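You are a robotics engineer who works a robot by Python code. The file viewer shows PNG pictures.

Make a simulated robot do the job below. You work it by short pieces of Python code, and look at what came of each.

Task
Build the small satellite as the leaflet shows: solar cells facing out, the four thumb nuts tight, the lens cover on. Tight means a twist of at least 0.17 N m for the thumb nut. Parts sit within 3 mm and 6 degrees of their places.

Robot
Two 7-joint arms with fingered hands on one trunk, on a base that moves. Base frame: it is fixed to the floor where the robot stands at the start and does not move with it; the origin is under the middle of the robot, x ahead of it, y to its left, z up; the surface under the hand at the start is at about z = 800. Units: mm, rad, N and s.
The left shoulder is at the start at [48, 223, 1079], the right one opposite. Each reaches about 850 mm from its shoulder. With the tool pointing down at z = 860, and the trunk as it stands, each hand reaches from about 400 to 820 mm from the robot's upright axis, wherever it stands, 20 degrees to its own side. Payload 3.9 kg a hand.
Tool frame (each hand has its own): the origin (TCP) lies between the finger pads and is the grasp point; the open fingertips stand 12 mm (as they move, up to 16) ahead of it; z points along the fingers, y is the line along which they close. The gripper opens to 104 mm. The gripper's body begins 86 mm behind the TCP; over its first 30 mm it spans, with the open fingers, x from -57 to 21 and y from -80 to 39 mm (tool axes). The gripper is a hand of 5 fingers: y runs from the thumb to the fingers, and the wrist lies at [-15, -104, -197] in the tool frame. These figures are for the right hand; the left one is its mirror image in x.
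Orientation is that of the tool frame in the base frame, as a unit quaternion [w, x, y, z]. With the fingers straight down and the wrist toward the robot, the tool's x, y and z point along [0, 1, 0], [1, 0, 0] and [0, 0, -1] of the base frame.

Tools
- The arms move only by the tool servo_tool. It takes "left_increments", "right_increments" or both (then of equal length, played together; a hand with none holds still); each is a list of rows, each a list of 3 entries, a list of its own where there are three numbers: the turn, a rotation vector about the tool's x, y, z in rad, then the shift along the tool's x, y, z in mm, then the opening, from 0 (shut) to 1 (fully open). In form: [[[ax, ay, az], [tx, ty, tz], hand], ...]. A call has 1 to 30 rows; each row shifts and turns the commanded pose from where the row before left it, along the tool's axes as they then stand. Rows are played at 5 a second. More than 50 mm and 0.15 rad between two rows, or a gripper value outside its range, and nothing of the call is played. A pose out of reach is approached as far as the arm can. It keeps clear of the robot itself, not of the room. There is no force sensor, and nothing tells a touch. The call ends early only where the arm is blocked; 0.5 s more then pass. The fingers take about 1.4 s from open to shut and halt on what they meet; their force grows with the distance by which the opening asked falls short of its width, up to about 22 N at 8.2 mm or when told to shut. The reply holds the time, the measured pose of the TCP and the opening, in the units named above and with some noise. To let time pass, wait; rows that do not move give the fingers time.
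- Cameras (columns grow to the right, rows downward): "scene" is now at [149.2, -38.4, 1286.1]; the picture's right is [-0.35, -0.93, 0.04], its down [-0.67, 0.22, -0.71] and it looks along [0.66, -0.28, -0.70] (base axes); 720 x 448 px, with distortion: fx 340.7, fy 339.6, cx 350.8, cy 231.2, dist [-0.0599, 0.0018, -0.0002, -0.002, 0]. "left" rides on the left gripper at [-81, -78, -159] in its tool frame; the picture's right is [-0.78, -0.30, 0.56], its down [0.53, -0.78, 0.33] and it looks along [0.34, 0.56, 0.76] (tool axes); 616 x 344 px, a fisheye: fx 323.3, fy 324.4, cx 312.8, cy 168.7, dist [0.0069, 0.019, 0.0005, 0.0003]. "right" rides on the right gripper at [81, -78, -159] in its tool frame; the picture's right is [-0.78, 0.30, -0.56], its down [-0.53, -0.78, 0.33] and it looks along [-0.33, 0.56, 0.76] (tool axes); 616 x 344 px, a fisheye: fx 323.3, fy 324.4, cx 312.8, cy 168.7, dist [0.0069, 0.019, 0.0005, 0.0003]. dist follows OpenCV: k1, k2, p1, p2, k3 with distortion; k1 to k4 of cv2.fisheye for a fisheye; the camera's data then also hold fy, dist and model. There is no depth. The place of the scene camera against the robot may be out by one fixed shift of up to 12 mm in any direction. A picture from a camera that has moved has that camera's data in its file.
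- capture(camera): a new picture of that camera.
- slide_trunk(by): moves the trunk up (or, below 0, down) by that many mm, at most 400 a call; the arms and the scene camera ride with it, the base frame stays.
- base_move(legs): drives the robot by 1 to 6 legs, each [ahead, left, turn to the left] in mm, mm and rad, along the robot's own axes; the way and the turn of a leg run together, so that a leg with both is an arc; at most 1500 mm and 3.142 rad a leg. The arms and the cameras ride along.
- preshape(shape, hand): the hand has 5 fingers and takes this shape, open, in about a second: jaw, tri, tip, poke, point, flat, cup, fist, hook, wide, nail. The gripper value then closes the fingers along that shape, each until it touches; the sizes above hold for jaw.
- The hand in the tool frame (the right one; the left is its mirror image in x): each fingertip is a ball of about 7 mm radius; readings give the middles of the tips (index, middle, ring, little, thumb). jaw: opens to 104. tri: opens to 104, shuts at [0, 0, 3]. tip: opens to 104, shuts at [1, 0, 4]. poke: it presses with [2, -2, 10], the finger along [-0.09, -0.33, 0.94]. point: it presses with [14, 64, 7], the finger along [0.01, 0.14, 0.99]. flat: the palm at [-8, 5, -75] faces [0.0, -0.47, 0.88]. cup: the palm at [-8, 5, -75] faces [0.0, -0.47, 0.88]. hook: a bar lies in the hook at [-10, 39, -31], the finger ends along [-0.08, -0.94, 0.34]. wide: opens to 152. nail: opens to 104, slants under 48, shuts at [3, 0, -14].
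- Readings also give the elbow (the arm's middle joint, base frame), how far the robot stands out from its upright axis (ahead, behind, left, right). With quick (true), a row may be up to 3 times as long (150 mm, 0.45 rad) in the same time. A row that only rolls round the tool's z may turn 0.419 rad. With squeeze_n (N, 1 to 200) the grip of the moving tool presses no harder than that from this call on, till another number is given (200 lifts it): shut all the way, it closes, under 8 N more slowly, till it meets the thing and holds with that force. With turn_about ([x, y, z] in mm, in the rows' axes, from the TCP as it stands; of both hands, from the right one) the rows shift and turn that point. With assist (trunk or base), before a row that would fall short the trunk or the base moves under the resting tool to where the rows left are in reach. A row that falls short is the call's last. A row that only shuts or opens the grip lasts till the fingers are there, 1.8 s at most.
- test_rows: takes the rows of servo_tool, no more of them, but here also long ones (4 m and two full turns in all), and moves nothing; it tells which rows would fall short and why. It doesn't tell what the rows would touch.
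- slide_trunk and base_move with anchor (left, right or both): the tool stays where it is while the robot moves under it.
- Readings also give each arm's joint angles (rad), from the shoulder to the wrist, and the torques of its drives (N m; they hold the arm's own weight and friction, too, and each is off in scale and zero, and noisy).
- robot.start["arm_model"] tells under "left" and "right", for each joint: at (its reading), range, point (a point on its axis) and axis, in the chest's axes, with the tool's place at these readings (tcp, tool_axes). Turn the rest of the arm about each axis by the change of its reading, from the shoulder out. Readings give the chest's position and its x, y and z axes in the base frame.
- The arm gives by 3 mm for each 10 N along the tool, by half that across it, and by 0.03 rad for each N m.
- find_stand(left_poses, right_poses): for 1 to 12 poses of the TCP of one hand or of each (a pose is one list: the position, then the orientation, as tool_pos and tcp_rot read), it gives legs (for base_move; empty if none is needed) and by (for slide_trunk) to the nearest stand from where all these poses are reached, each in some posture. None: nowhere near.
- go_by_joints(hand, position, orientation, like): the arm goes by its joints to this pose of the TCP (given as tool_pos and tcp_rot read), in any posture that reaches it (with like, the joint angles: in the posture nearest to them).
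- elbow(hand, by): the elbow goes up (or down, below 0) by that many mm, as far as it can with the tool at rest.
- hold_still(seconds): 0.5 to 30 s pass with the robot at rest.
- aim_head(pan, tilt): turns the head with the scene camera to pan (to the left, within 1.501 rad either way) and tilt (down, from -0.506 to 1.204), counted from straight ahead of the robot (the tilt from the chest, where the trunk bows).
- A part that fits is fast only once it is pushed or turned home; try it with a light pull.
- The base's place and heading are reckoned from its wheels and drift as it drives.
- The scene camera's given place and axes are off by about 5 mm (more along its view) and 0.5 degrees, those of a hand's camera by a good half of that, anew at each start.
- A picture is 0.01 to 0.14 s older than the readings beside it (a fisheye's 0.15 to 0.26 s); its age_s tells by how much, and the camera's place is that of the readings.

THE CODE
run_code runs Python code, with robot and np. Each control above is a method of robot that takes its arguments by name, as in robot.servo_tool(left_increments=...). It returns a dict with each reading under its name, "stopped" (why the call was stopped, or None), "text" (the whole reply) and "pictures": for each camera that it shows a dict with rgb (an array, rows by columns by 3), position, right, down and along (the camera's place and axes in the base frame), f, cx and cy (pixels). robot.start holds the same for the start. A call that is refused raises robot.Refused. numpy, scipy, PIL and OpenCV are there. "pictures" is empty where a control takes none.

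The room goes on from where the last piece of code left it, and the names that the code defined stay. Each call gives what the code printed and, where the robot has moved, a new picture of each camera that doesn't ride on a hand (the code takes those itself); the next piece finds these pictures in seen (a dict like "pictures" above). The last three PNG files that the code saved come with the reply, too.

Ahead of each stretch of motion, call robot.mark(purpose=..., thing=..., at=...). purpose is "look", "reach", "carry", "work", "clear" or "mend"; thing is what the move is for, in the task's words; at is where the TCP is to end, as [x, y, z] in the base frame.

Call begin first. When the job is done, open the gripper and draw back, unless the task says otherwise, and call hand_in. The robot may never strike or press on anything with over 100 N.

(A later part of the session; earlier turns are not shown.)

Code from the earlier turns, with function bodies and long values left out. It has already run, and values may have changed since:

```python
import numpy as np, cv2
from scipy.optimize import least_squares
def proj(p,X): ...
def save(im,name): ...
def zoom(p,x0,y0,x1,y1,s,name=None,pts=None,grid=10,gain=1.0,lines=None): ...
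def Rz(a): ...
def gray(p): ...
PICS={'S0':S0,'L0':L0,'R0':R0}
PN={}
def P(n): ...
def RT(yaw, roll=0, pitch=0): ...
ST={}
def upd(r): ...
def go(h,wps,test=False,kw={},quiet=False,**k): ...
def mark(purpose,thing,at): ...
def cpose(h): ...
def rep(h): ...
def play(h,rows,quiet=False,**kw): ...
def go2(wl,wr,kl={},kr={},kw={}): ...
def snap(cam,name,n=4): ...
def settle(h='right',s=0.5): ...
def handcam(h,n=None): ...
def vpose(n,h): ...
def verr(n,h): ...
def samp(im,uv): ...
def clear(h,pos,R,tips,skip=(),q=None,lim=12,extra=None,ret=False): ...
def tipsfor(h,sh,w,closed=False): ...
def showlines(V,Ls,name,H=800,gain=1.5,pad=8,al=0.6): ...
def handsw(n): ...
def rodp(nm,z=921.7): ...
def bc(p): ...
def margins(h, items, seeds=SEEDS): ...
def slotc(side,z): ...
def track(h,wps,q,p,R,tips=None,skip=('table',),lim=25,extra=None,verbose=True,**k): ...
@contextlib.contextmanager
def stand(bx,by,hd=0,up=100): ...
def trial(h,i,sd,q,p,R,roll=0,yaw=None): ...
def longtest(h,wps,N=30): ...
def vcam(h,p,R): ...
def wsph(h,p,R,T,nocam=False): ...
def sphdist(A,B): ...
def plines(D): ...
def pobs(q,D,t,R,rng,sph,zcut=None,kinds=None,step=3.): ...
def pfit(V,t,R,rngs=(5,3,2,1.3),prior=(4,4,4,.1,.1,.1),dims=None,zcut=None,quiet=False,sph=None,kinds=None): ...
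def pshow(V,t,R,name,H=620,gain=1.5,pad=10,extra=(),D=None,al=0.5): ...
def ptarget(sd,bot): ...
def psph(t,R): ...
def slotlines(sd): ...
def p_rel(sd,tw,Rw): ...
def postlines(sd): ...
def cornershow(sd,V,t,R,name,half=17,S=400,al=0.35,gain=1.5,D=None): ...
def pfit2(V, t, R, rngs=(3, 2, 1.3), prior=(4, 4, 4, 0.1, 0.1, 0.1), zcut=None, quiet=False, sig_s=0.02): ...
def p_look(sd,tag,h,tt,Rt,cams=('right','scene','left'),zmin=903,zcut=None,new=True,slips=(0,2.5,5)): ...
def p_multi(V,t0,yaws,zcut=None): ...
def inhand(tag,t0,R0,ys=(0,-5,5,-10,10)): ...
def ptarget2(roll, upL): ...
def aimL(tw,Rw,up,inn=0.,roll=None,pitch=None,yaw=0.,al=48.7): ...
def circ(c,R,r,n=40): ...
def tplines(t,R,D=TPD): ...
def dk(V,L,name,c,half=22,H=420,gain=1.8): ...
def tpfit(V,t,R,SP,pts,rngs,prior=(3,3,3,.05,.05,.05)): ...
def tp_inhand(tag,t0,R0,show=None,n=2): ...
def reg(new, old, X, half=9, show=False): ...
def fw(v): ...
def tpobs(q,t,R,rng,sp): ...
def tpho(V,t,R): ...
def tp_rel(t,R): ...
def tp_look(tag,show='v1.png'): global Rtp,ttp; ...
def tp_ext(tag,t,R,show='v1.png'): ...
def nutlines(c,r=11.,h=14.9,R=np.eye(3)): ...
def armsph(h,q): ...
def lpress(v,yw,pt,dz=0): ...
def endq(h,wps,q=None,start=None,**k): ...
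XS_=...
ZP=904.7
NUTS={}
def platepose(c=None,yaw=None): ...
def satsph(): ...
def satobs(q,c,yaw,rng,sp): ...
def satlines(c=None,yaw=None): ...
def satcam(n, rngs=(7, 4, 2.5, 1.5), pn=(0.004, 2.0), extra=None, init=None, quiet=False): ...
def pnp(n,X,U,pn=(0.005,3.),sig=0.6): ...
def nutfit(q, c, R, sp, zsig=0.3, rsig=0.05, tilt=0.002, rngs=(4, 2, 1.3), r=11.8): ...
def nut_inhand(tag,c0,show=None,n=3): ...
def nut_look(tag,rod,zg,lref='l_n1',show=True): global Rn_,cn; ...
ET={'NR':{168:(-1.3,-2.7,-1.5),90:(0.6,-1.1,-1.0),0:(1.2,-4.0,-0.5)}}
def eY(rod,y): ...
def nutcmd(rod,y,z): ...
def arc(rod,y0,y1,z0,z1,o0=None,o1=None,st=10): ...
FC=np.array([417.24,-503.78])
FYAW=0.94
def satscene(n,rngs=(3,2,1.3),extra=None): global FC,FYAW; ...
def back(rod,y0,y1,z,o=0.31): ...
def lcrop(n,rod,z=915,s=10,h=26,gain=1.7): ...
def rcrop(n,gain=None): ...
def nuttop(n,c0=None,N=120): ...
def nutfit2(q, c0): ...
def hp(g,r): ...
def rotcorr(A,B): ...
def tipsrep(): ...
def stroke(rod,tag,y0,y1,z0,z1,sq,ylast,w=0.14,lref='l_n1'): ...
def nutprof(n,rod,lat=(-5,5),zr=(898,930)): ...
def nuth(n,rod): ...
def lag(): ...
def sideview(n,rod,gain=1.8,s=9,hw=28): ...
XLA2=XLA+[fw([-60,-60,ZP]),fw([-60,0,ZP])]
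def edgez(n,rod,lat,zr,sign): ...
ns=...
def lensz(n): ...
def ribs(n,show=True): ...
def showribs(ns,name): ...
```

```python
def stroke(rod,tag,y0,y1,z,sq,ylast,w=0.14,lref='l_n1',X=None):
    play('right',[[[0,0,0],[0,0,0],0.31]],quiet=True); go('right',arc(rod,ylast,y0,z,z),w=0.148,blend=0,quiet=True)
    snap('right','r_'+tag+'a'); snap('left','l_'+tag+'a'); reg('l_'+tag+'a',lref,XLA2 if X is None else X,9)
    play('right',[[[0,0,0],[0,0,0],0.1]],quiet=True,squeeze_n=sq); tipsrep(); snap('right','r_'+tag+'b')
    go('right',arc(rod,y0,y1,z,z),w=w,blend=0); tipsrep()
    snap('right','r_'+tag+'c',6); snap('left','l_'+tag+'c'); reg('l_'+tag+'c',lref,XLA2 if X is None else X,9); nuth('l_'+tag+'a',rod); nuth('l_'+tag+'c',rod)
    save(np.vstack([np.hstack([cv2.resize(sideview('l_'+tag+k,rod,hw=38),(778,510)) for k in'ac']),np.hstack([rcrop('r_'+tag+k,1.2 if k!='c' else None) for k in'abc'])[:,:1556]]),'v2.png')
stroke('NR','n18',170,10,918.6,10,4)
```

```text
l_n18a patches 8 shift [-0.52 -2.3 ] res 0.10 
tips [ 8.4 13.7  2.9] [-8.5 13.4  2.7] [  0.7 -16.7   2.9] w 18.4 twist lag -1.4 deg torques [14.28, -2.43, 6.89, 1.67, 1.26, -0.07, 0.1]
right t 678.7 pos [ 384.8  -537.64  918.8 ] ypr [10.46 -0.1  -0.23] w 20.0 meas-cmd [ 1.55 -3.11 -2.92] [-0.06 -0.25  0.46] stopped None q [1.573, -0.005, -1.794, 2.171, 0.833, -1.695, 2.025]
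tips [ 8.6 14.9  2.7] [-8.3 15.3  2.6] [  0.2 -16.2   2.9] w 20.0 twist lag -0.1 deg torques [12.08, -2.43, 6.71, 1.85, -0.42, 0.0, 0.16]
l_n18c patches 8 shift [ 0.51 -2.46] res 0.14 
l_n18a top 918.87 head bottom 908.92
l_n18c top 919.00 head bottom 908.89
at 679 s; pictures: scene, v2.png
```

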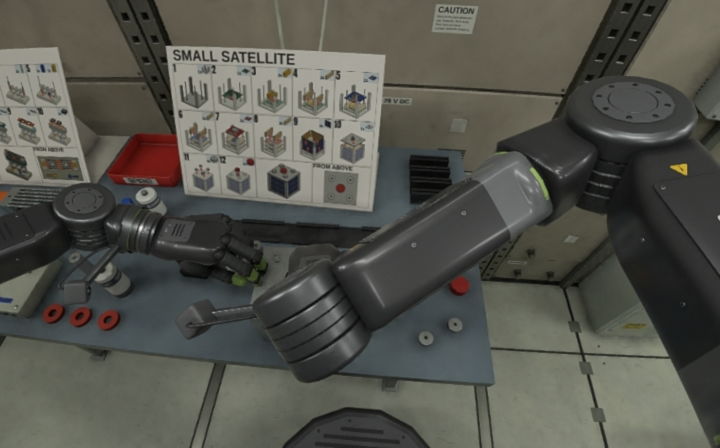

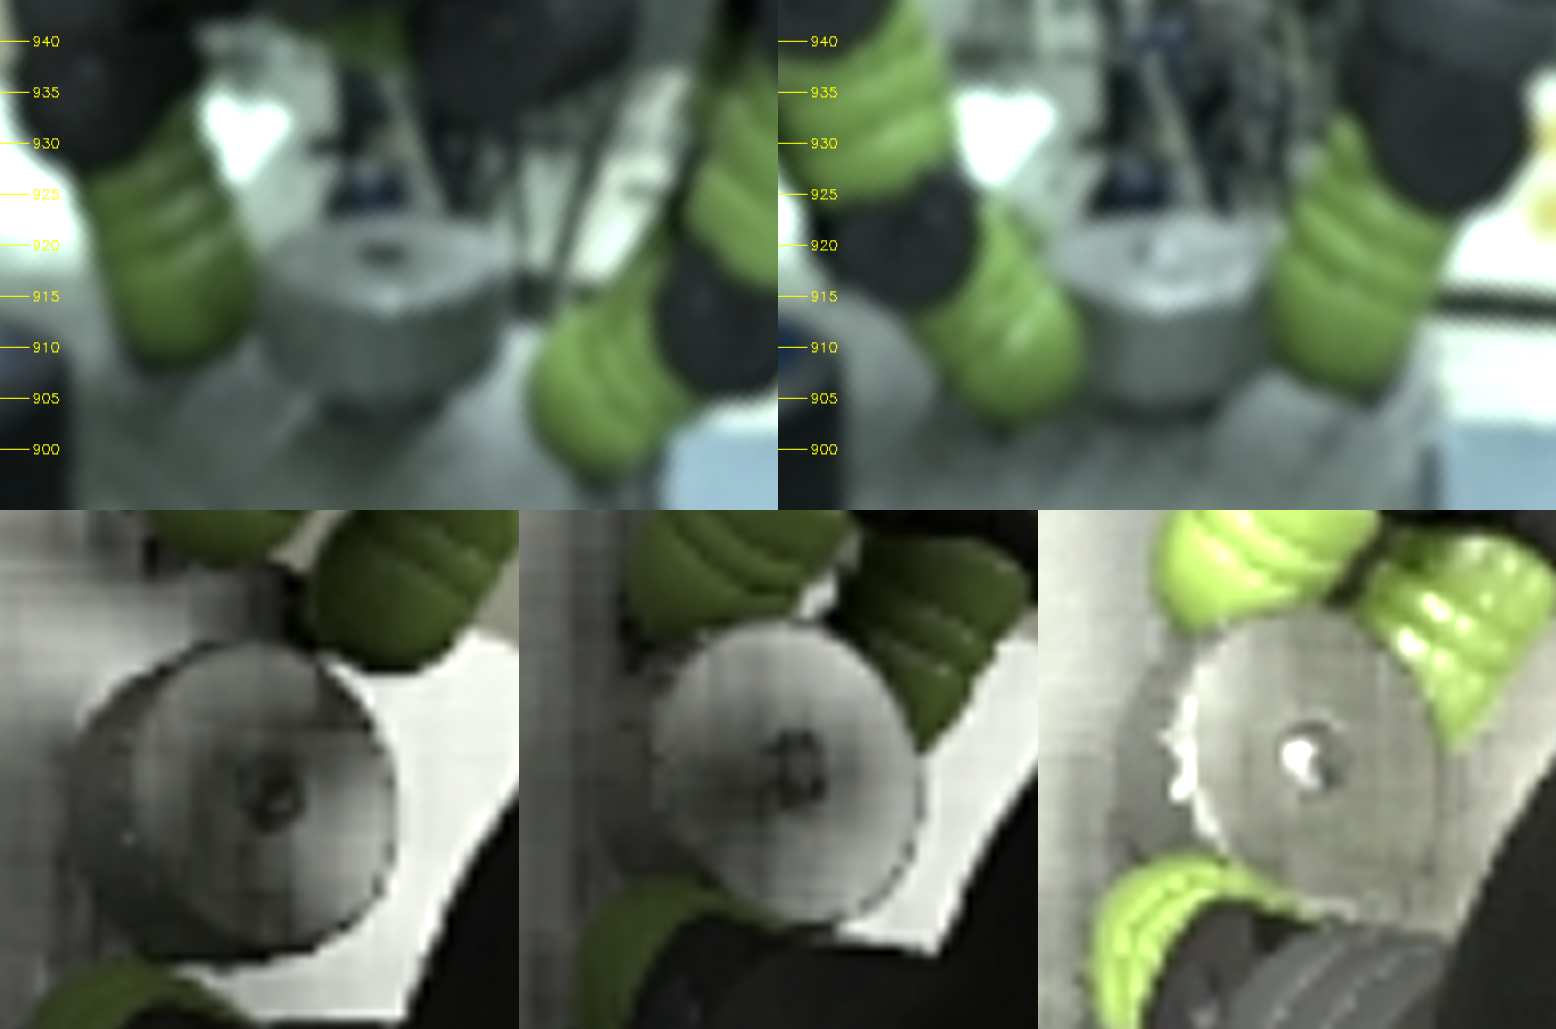

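```python
stroke('NR','n19',170,10,920.3,10,10)
```

```text
l_n19a patches 7 shift [-0.02 -2.44] res 0.12 
tips [ 7.8 13.9  2.7] [-8.5 13.7  4.5] [ -0.3 -18.    2.8] w 17.3 twist lag -0.1 deg torques [15.14, -2.45, 7.81, 1.31, 1.38, 0.07, 0.1]
right t 690.9 pos [ 383.7  -537.34  921.5 ] ypr [10.3  -0.01 -0.16] w 17.9 meas-cmd [ 0.45 -2.81 -1.92] [ 0.01 -0.16  0.3 ] stopped None q [1.621, -0.014, -1.806, 2.176, 0.867, -1.67, 2.056]
tips [ 9.5 14.4  3.7] [-9.3 15.   3.9] [ -0.3 -16.3   2.1] w 17.9 twist lag 0.7 deg torques [12.56, -1.49, 6.54, 2.03, 0.1, -0.54, -0.02]
l_n19c patches 8 shift [-0.03 -2.45] res 0.11 
l_n19a top 919.04 head bottom 908.81
l_n19c top 918.82 head bottom 908.53
at 691 s; pictures: scene, v2.png
```

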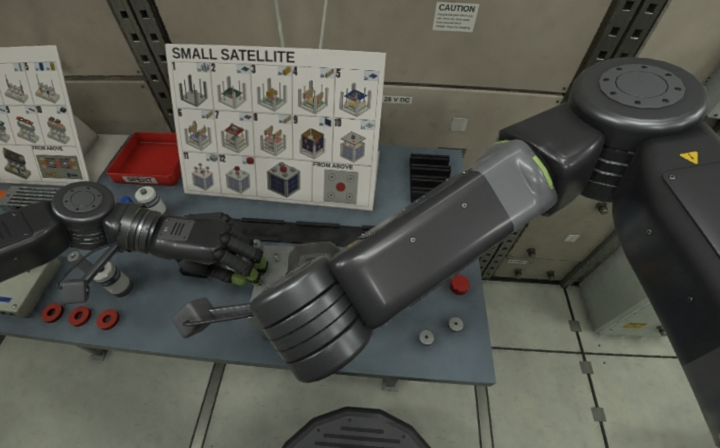

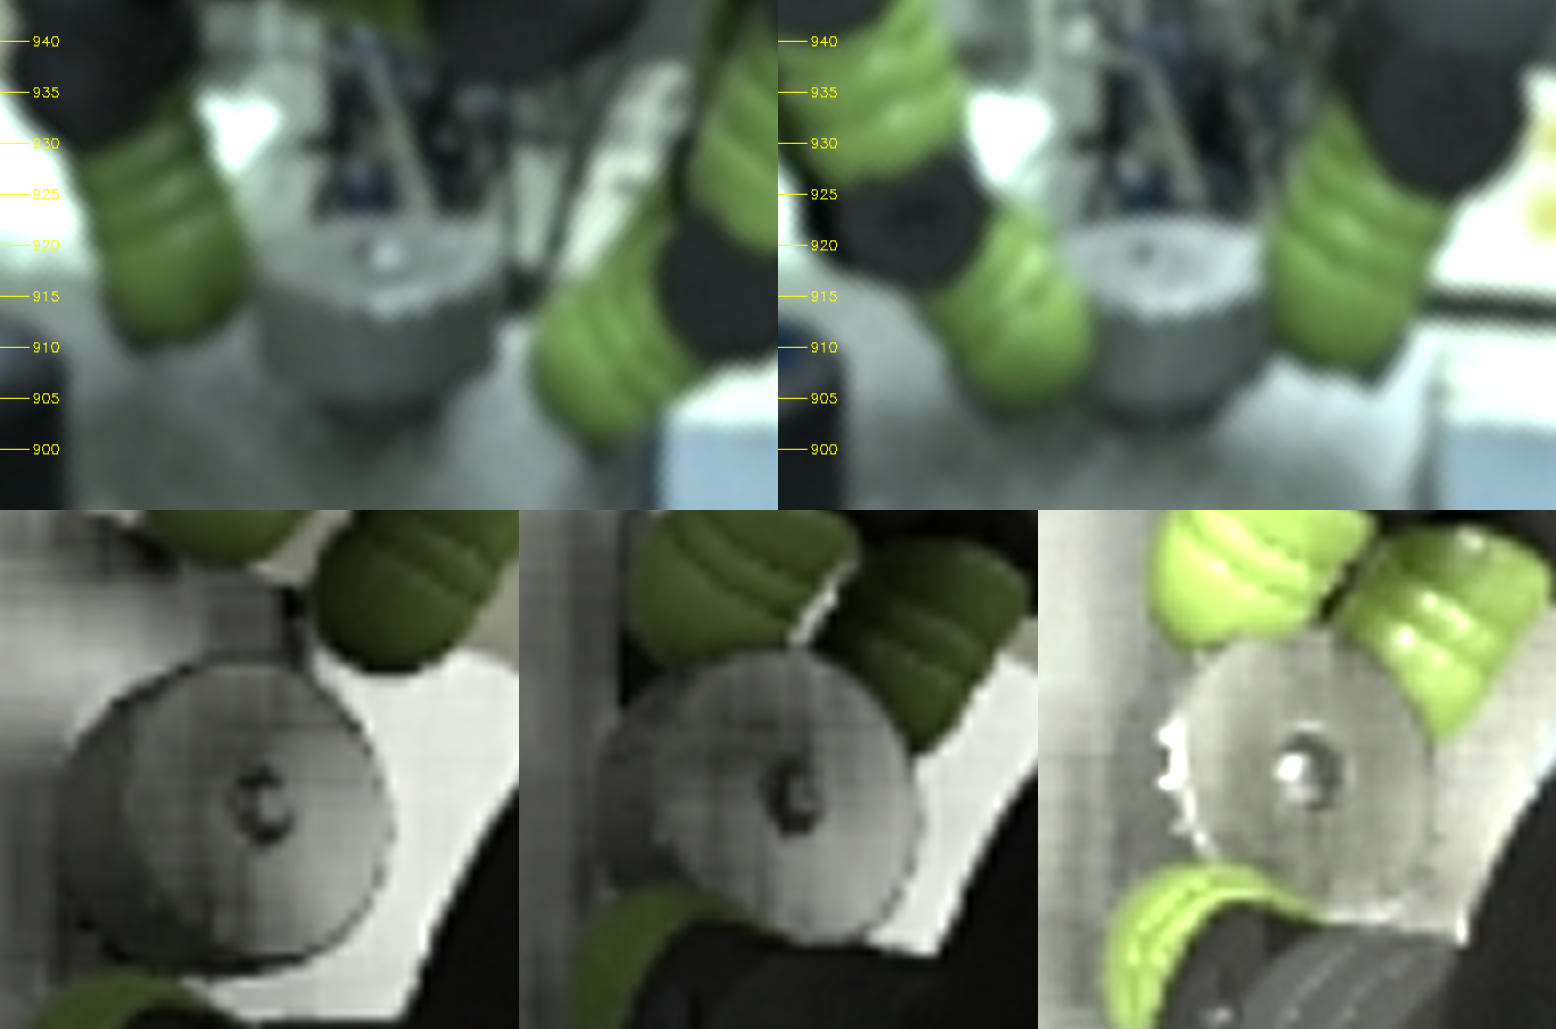

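```python
stroke('NR','n20',170,10,919.8,10,10)
```

```text
l_n20a patches 8 shift [ 0.38 -3.17] res 0.17 
tips [ 7.4 14.7  3.3] [-8.9 14.9  3.4] [  0.  -16.5   2.3] w 19.8 twist lag -1.4 deg torques [15.19, -2.05, 7.53, 1.55, 1.33, -0.02, 0.15]
right t 703.0 pos [ 383.4  -536.94  927.7 ] ypr [10.55  0.2  -0.43] w 12.2 meas-cmd [ 0.15 -2.41  4.78] [ 0.28 -0.38  0.55] stopped None q [1.611, -0.012, -1.796, 2.178, 0.859, -1.679, 2.046]
tips [ 8.  12.1  3.6] [-9.7 10.7  2.8] [-1.1 -9.3  0.9] w 12.2 twist lag 0.7 deg torques [9.66, -1.34, 2.72, 0.75, 0.2, 0.33, 0.04]
l_n20c patches 8 shift [-2.83  1.34] res 3.15 
l_n20a top 918.54 head bottom 908.10
code328:4: RuntimeWarning: invalid value encountered in scalar divide
  print(n,'top %.2f'%((w*Z).sum()/w.sum()-k),'head bottom %.2f'%((w2*Z).sum()/w2.sum()+k))
l_n20c top 918.14 head bottom nan
at 708 s; pictures: scene, v2.png
```

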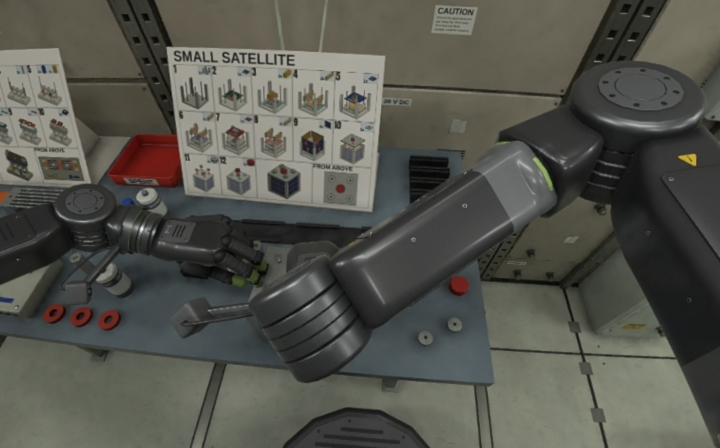

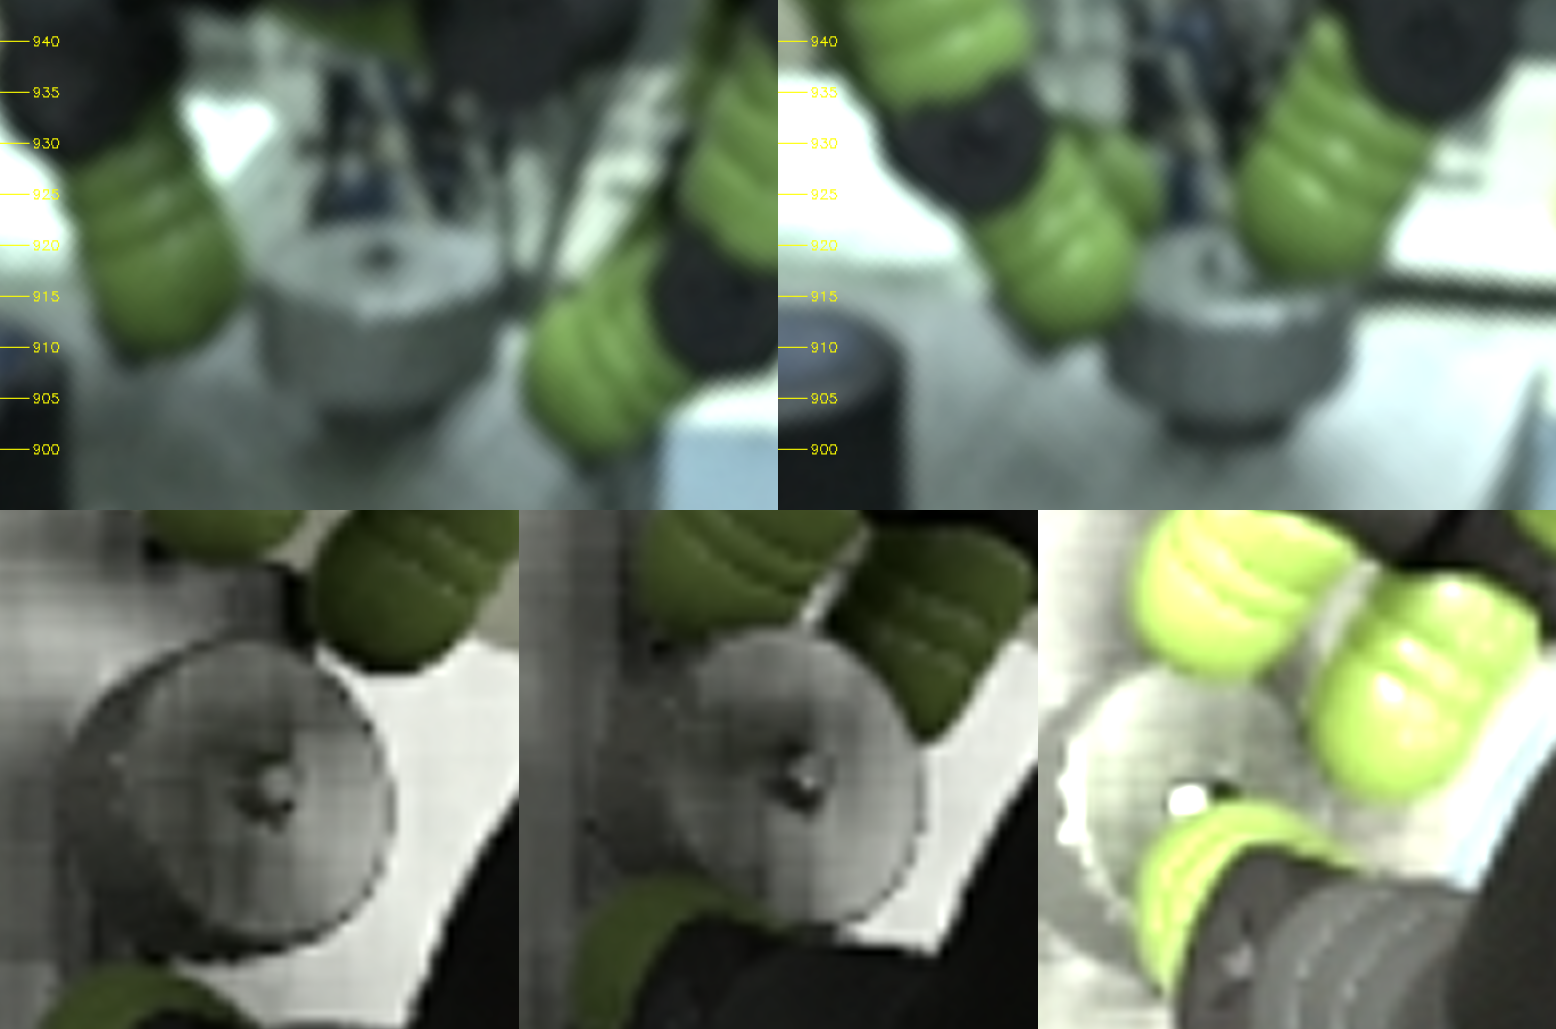

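```python
upd(robot.hold_still(seconds=0.5)); rep('right'); rep('left'); print(ST['left_fingertips'],ST['chest position']); tipsrep()
for c in('right','left','scene'): snap(c,c[0]+'_n21')
save(np.vstack([np.hstack([zoom(P(n),240,80,480,340,3.4,gain=1.4) for n in('l_n19c','l_n21')]),np.hstack([zoom(P(n),140,60,380,320,3.4,gain=1.8) for n in('r_n19c','r_n21')])]),'v1.png')
reg('s_n21','s_t0',XS_,7); save(zoom(P('s_n21'),220,225,400,360,6,gain=1.6,lines=[proj(P('s_n21'),l) for l in satlines()]),'v2.png')
```

```text
right t 712.1 pos [ 381.8  -535.94  928.9 ] ypr [10.72  0.34 -0.76] w 11.5 meas-cmd [-1.45 -1.41  5.98] [ 0.47 -0.69  0.71] stopped None q [1.613, -0.012, -1.792, 2.176, 0.86, -1.679, 2.046]
left t 712.1 pos [ 417.19 -431.54  907.  ] ypr [-88.82   0.39 -30.63] w 20.5 meas-cmd [ 0.47 -1.03  0.55] [-0.63 -0.4   0.18] stopped None q [0.813, 1.325, -1.199, 1.944, 2.555, -0.866, -1.646]
[[-7.9, 15.9, 4.1], [7.8, 17.8, 4.2], [24.5, -6.8, -54.7], [37.1, -9.2, -62.7], [0.5, -18.3, 3.5]] [71.7, -620.6, 1186.2]
tips [ 9.6 10.9  3. ] [-9.7 10.7  2.8] [ -0.1 -10.5   2.3] w 11.5 twist lag 0.1 deg torques [9.07, -1.11, 1.69, 0.2, 0.57, 0.15, -0.06]
s_n21 patches 13 shift [0.62 1.16] res 0.08
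at 713 s; pictures: scene, v1.png, v2.png
```

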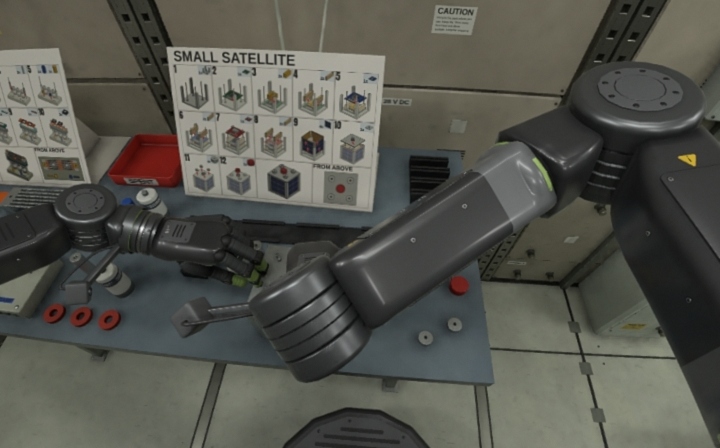

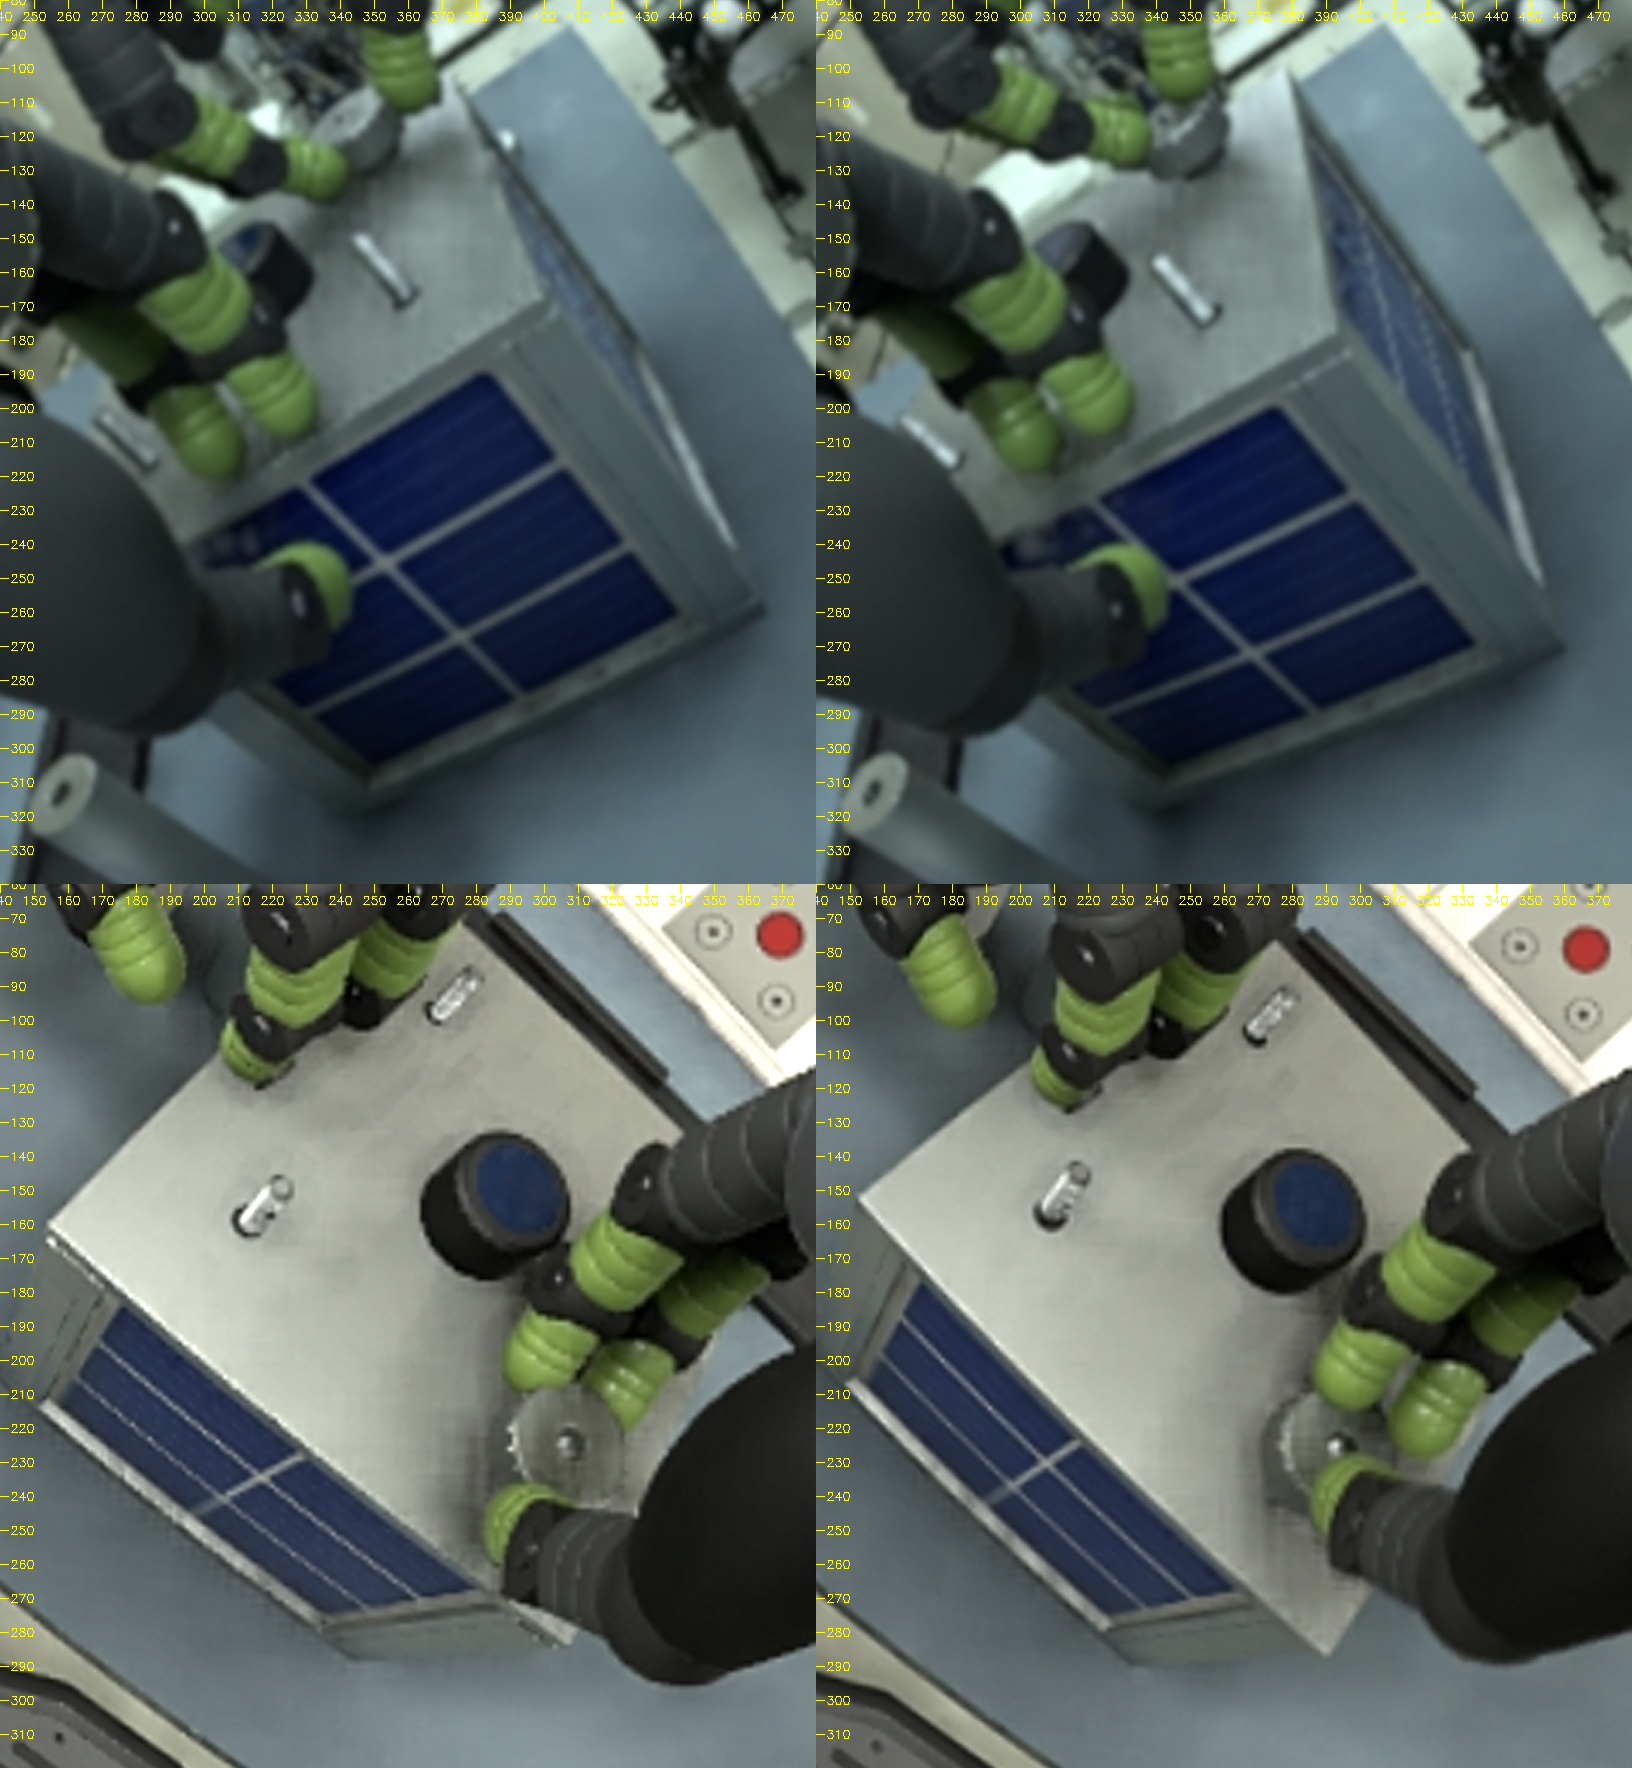

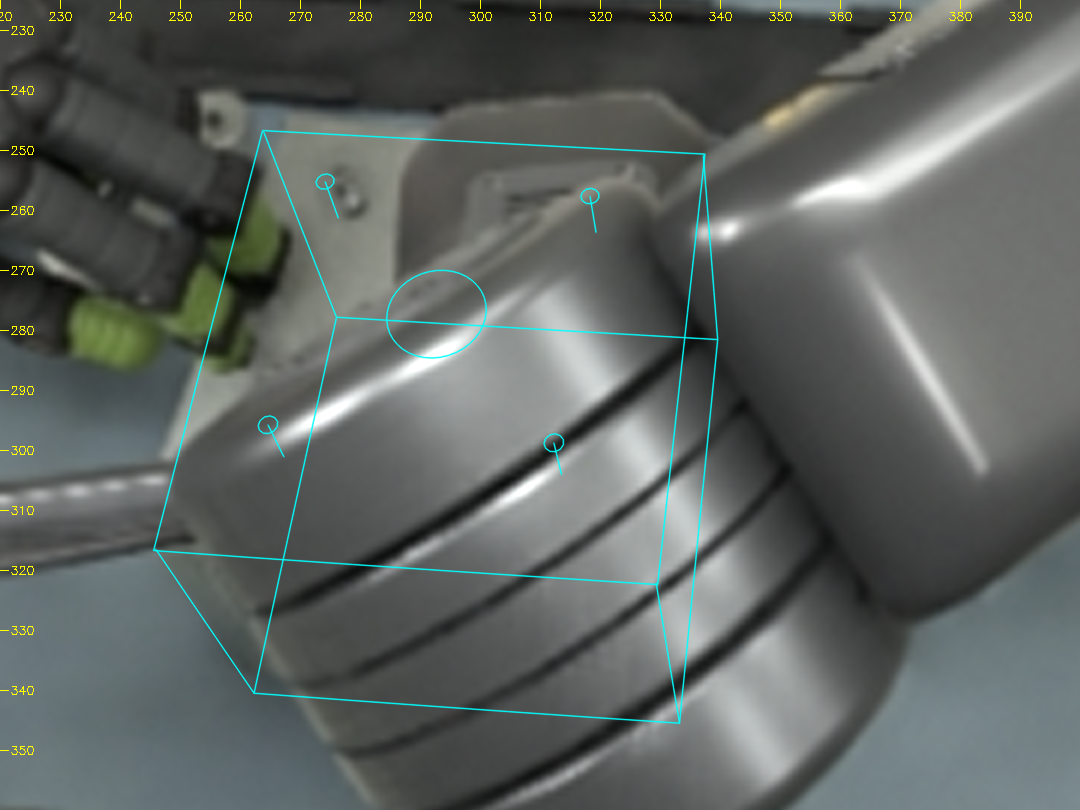

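```python
mark('mend','first thumb nut (new grip for the last twist)',rodp('NR',935))
pc,Rc=cpose('right')
go('right',[(pc+[-1,0,10],Rc,0.2,4),(nutcmd('NR',40,934)+[-3,1,0],RT(40),0.31,10),(nutcmd('NR',100,934)+[-3,1,0],RT(100),0.31,10)],w=0.148,blend=2); settle('right',0.5)
for c in('right','left','scene'): snap(c,c[0]+'_n22')
NUTS['NR']=918.7
def boxsearch(n,yaws,rng=(5,3,2,1.3)):
    global FC,FYAW
    reg(n,'s_t0',XS_,7); q=P(n); sp=handsw(n); best=None
    for yw in yaws:
        x=np.r_[FC,yw]; x0=x.copy()
        for r in rng:
            M,U,N,w=[np.array(z) for z in zip(*satobs(q,x[:2],x[2],r,sp))]
            s=least_squares(lambda x:np.r_[((proj(q,M@Rz(x[2]).T+[x[0],x[1],0])-U)*N).sum(1)*w/0.3,(x-x0)/[5,5,3]],x,loss='cauchy',f_scale=1.3); x=s.x
        g=int((np.abs(s.fun)<1).sum()); print(yw,x,len(M),g)
        if best is None or g>best[0]: best=(g,x)
    FC=best[1][:2].copy(); FYAW=float(best[1][2])
boxsearch('s_n22',(-2,-4,-6,-8))
satcam('r_n22',rngs=(5,3,2,1.5),pn=(0.003,2)); verr('r_n22','right')
showlines([P('r_n22'),P('s_n22')],satlines()+nutlines(rodp('NR',918.7),11.7,10),'v1.png',H=750,al=0.35,gain=1.4)
```

```text
right t 716.6 pos [ 380.7  -538.94  935.7 ] ypr [100.56  -0.24  -0.09] w 31.0 meas-cmd [ 0.48 -3.64 -0.83] [ 0.13 -0.22  0.56] stopped None q [1.817, 0.279, -1.972, 2.021, 1.681, -0.531, -0.108]
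right t 717.5 pos [ 380.5  -538.84  935.8 ] ypr [100.44  -0.23   0.02] w 31.0 meas-cmd [ 0.28 -3.54 -0.73] [ 0.02 -0.23  0.44] stopped None q [1.815, 0.281, -1.972, 2.021, 1.679, -0.531, -0.106]
s_n22 patches 12 shift [0.81 2.55] res 0.09 
-2 [ 415.73 -508.8    -4.16] 87 85
-4 [ 415.73 -508.79   -4.16] 87 85
-6 [ 415.74 -508.8    -4.17] 87 85
-8 [ 415.73 -508.8    -4.16] 87 84
r_n22 n 120 good 121 pn [ 2.32  1.15  0.21  0.49  0.18 -2.03]
vision [ 379.98 -538.95  932.93] [100.55  -0.14  -0.13] vis-cmd [-0.23 -3.65 -3.59] [ 0.15 -0.12  0.55]
at 718 s; pictures: scene, v1.png
```

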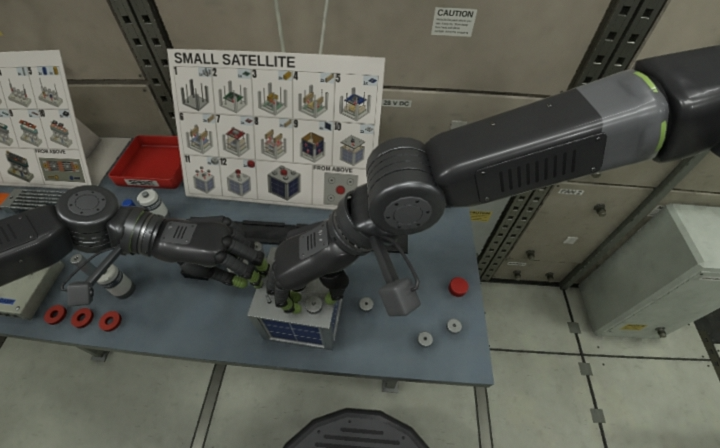

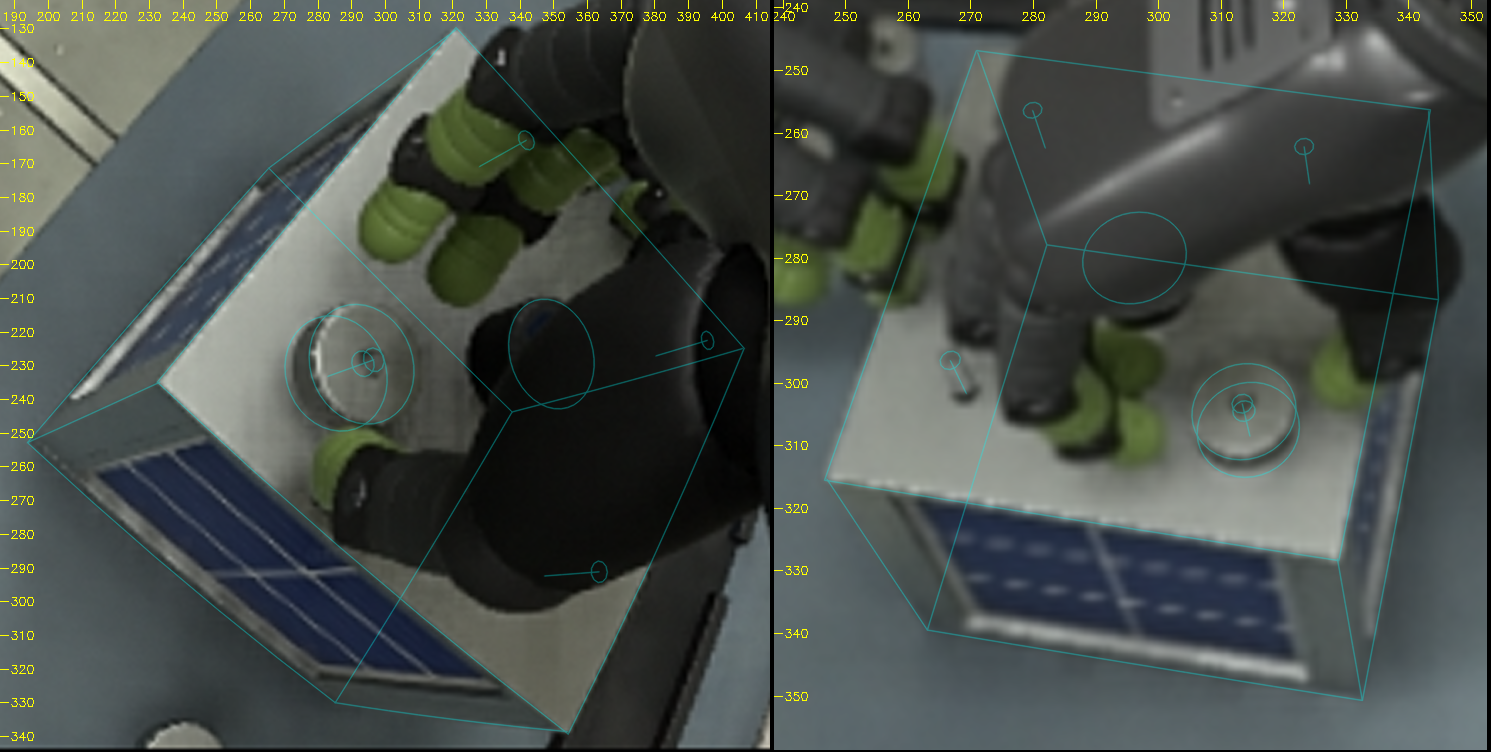

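```python
plc,Rlc=cpose('left'); rep('left')
RL=RT(-93,0,-30); ft=np.array([[-8.5,17,3.8],[8.5,17.5,3.8]])
cL=fw([0,49,0])+[0,0,ZP+7]; pLc=cL-RL@ft.mean(0)-[0.5,-4.0,-3.9]; print(plc,pLc)
ET['NR']={168:(-0.5,-2.8,-3.5),90:(0.3,-3.3,-3.6),0:(1.2,-4.0,-4.2)}
wl=[(plc+[0,0,8],Rlc,None,3),(pLc+[0,0,4],RL,None,3),(pLc+[0,0,-6.5],RL,None,2.5)]
wr=[(nutcmd('NR',55,927),RT(55),None,6),(nutcmd('NR',52,917.0),RT(52),None,4)]
go2(wl,wr,kl=dict(blend=1.5),kr=dict(w=0.12,blend=3)); settle('right',0.5); rep('left'); print(ST['left_fingertips'])
for c in('right','left','scene'): snap(c,c[0]+'_n23')
satscene('s_n23'); satcam('r_n23',rngs=(4,2.5,1.5),pn=(0.003,2)); verr('r_n23','right'); pv,Rv=vpose('r_n23','right'); print('nut top in tool',Rv.T@(rodp('NR',918.7)-pv))
satcam('l_n23',rngs=(3,2,1.5),init=PN['l_n1']*[0.5,0.6,1,1,1,1],pn=(0.006,2.5)); verr('l_n23','left')
showlines([P('r_n23'),P('l_n23')],satlines()+nutlines(rodp('NR',918.7),11.7,10),'v1.png',H=750,al=0.35,gain=1.4)
```

```text
left t 717.5 pos [ 417.29 -431.24  906.8 ] ypr [-88.96   0.31 -30.74] w 20.4 meas-cmd [ 0.57 -0.73  0.35] [-0.74 -0.32  0.04] stopped None q [0.808, 1.319, -1.201, 1.937, 2.557, -0.866, -1.655]
[ 416.72 -430.51  906.45] [ 419.67 -439.11  910.27]
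left t 720.7 pos [ 419.8  -440.64  907.4 ] ypr [-92.74   0.4  -30.84] w 21.0 meas-cmd [ 0.12 -1.53  3.63] [-0.86 -0.36  0.26] stopped None q [0.838, 1.271, -1.192, 1.911, 2.522, -0.93, -1.623]
right t 720.7 pos [ 378.4  -539.94  922.6 ] ypr [52.66 -0.61 -0.69] w 31.5 meas-cmd [-0.65 -3.77  1.75] [ 0.17 -0.91  0.66] stopped None q [1.688, 0.225, -1.883, 2.25, 0.771, -1.079, 1.375]
right t 721.5 pos [ 377.9  -539.54  922.8 ] ypr [52.66 -0.61 -0.69] w 31.7 meas-cmd [-1.15 -3.37  1.95] [ 0.17 -0.91  0.66] stopped None q [1.689, 0.223, -1.883, 2.25, 0.773, -1.079, 1.375]
left t 721.5 pos [ 419.8  -440.64  907.4 ] ypr [-92.74   0.4  -30.84] w 21.0 meas-cmd [ 0.12 -1.53  3.63] [-0.86 -0.36  0.26] stopped None q [0.838, 1.271, -1.192, 1.911, 2.52, -0.93, -1.623]
[[-10.0, 18.1, 4.3], [8.7, 19.3, 3.4], [24.5, -6.8, -54.7], [37.1, -9.2, -62.7], [0.5, -18.3, 3.5]]
s_n23 patches 12 shift [0.44 0.47] res 0.09 
box mostly hidden 66
r_n23 n 101 good 93 pn [  0.74  -0.42 -29.55  -0.42   7.74  -1.06]
vision [ 378.36 -536.16  920.67] [50.99 -0.44 -0.65] vis-cmd [-0.68  0.01 -0.19] [ 0.24 -0.75 -1.  ]
nut top in tool [-3.32 -2.57  1.96]
l_n23 n 67 good 47 pn [ 16.4    2.89 -18.66   5.18   1.71   2.94]
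vision [ 420.18 -438.94  907.14] [-93.77   0.11 -29.89] vis-cmd [0.51 0.17 3.38] [ 0.11 -0.12 -0.77]
at 722 s; pictures: scene, v1.png
```

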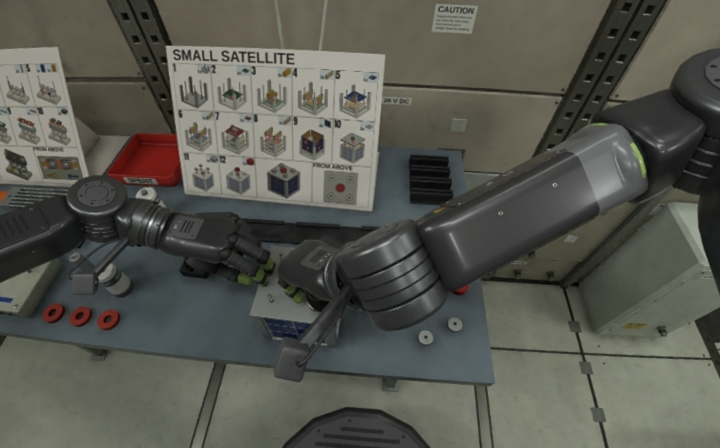

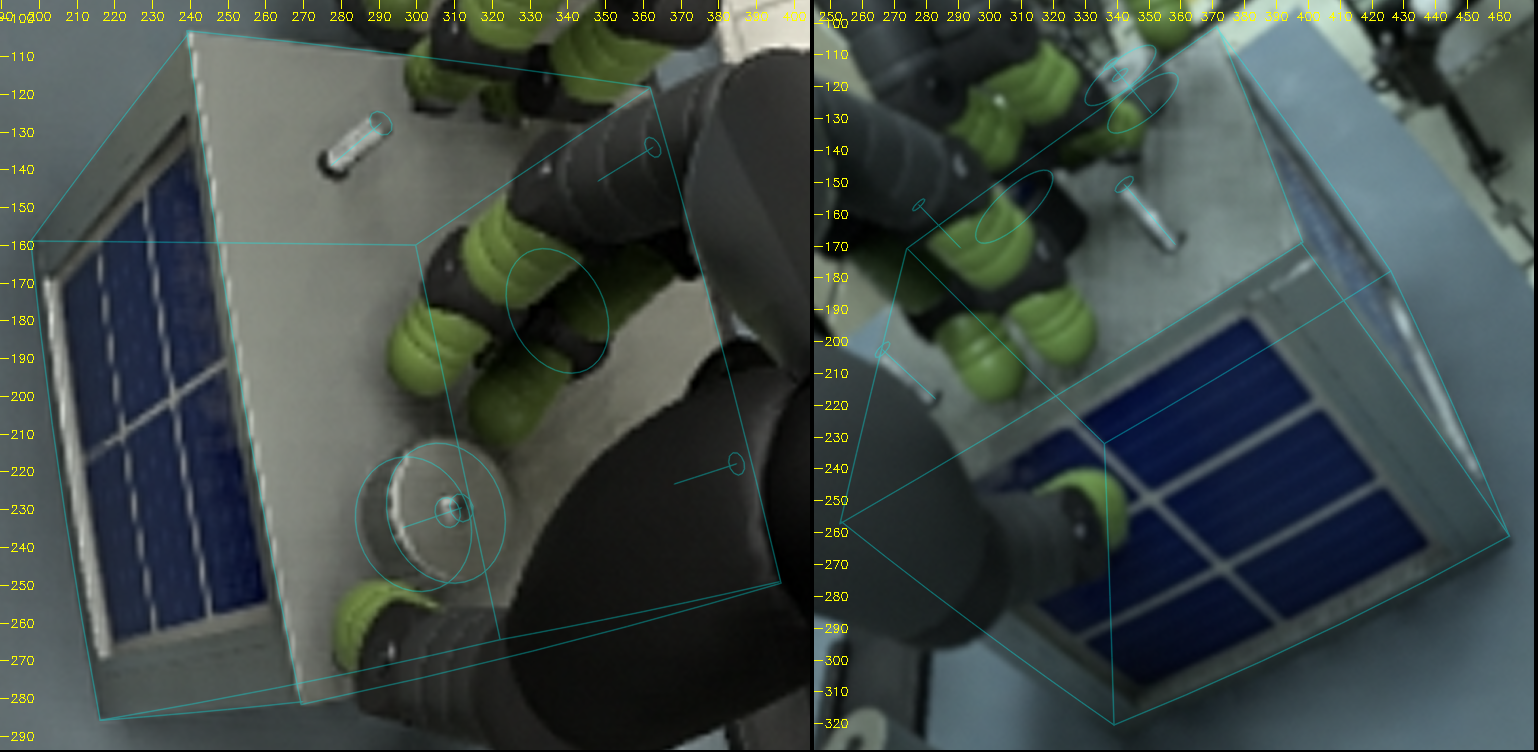

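```python
print(clear('right',rodp('NR',917.),RT(45),tipsfor('right','tri',32),skip=('table','sat','rodNR')))
pc,Rc=cpose('right')
go('right',[(pc+[0,0,13],Rc,None,5),(nutcmd('NR',100,932)+[0,-3,0],RT(100),None,8),(nutcmd('NR',150,929)+[0,-3,0],RT(150),None,8)],w=0.148,blend=3); settle('right',0.5); rep('left')
for c in('right','left','scene'): snap(c,c[0]+'_n24')
boxsearch('s_n24',(-1,-3,-5)); satcam('r_n24',rngs=(5,3,2,1.5),pn=(0.003,2)); verr('r_n24','right')
showlines([P('r_n24'),P('s_n24')],satlines()+nutlines(rodp('NR',918.7),11.7,10),'v1.png',H=750,al=0.35,gain=1.4)
```

```text
[(2.4, 'lens', 'middle')]
right t 725.5 pos [ 379.6  -544.44  930.9 ] ypr [150.83  -0.21  -0.14] w 31.1 meas-cmd [ 0.45 -4.42 -1.62] [0.26 0.02 0.83] stopped None q [1.581, 0.162, -1.723, 1.665, 2.162, -1.178, -1.3]
right t 726.0 pos [ 379.4  -544.34  930.8 ] ypr [150.67  -0.16  -0.04] w 31.1 meas-cmd [ 0.25 -4.32 -1.72] [ 0.16 -0.04  0.67] stopped None q [1.581, 0.161, -1.723, 1.665, 2.161, -1.178, -1.297]
left t 726.0 pos [ 419.4  -441.34  908.6 ] ypr [-93.02   0.24 -30.74] w 19.8 meas-cmd [-0.28 -2.23  4.83] [-0.75 -0.2  -0.02] stopped None q [0.836, 1.269, -1.194, 1.909, 2.522, -0.93, -1.628]
s_n24 patches 9 shift [0.8  0.91] res 0.07 
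-1 [ 416.08 -513.28   -2.01] 107 82
-3 [ 416.11 -513.3    -2.01] 108 84
-5 [ 416.07 -513.29   -2.  ] 108 84
r_n24 n 75 good 72 pn [-1.44 -0.1   2.83 -1.86  2.05 -4.68]
vision [ 376.42 -542.89  926.44] [150.97  -0.13  -0.04] vis-cmd [-2.73 -2.86 -6.09] [ 0.14 -0.03  0.97]
at 726 s; pictures: scene, v1.png
```

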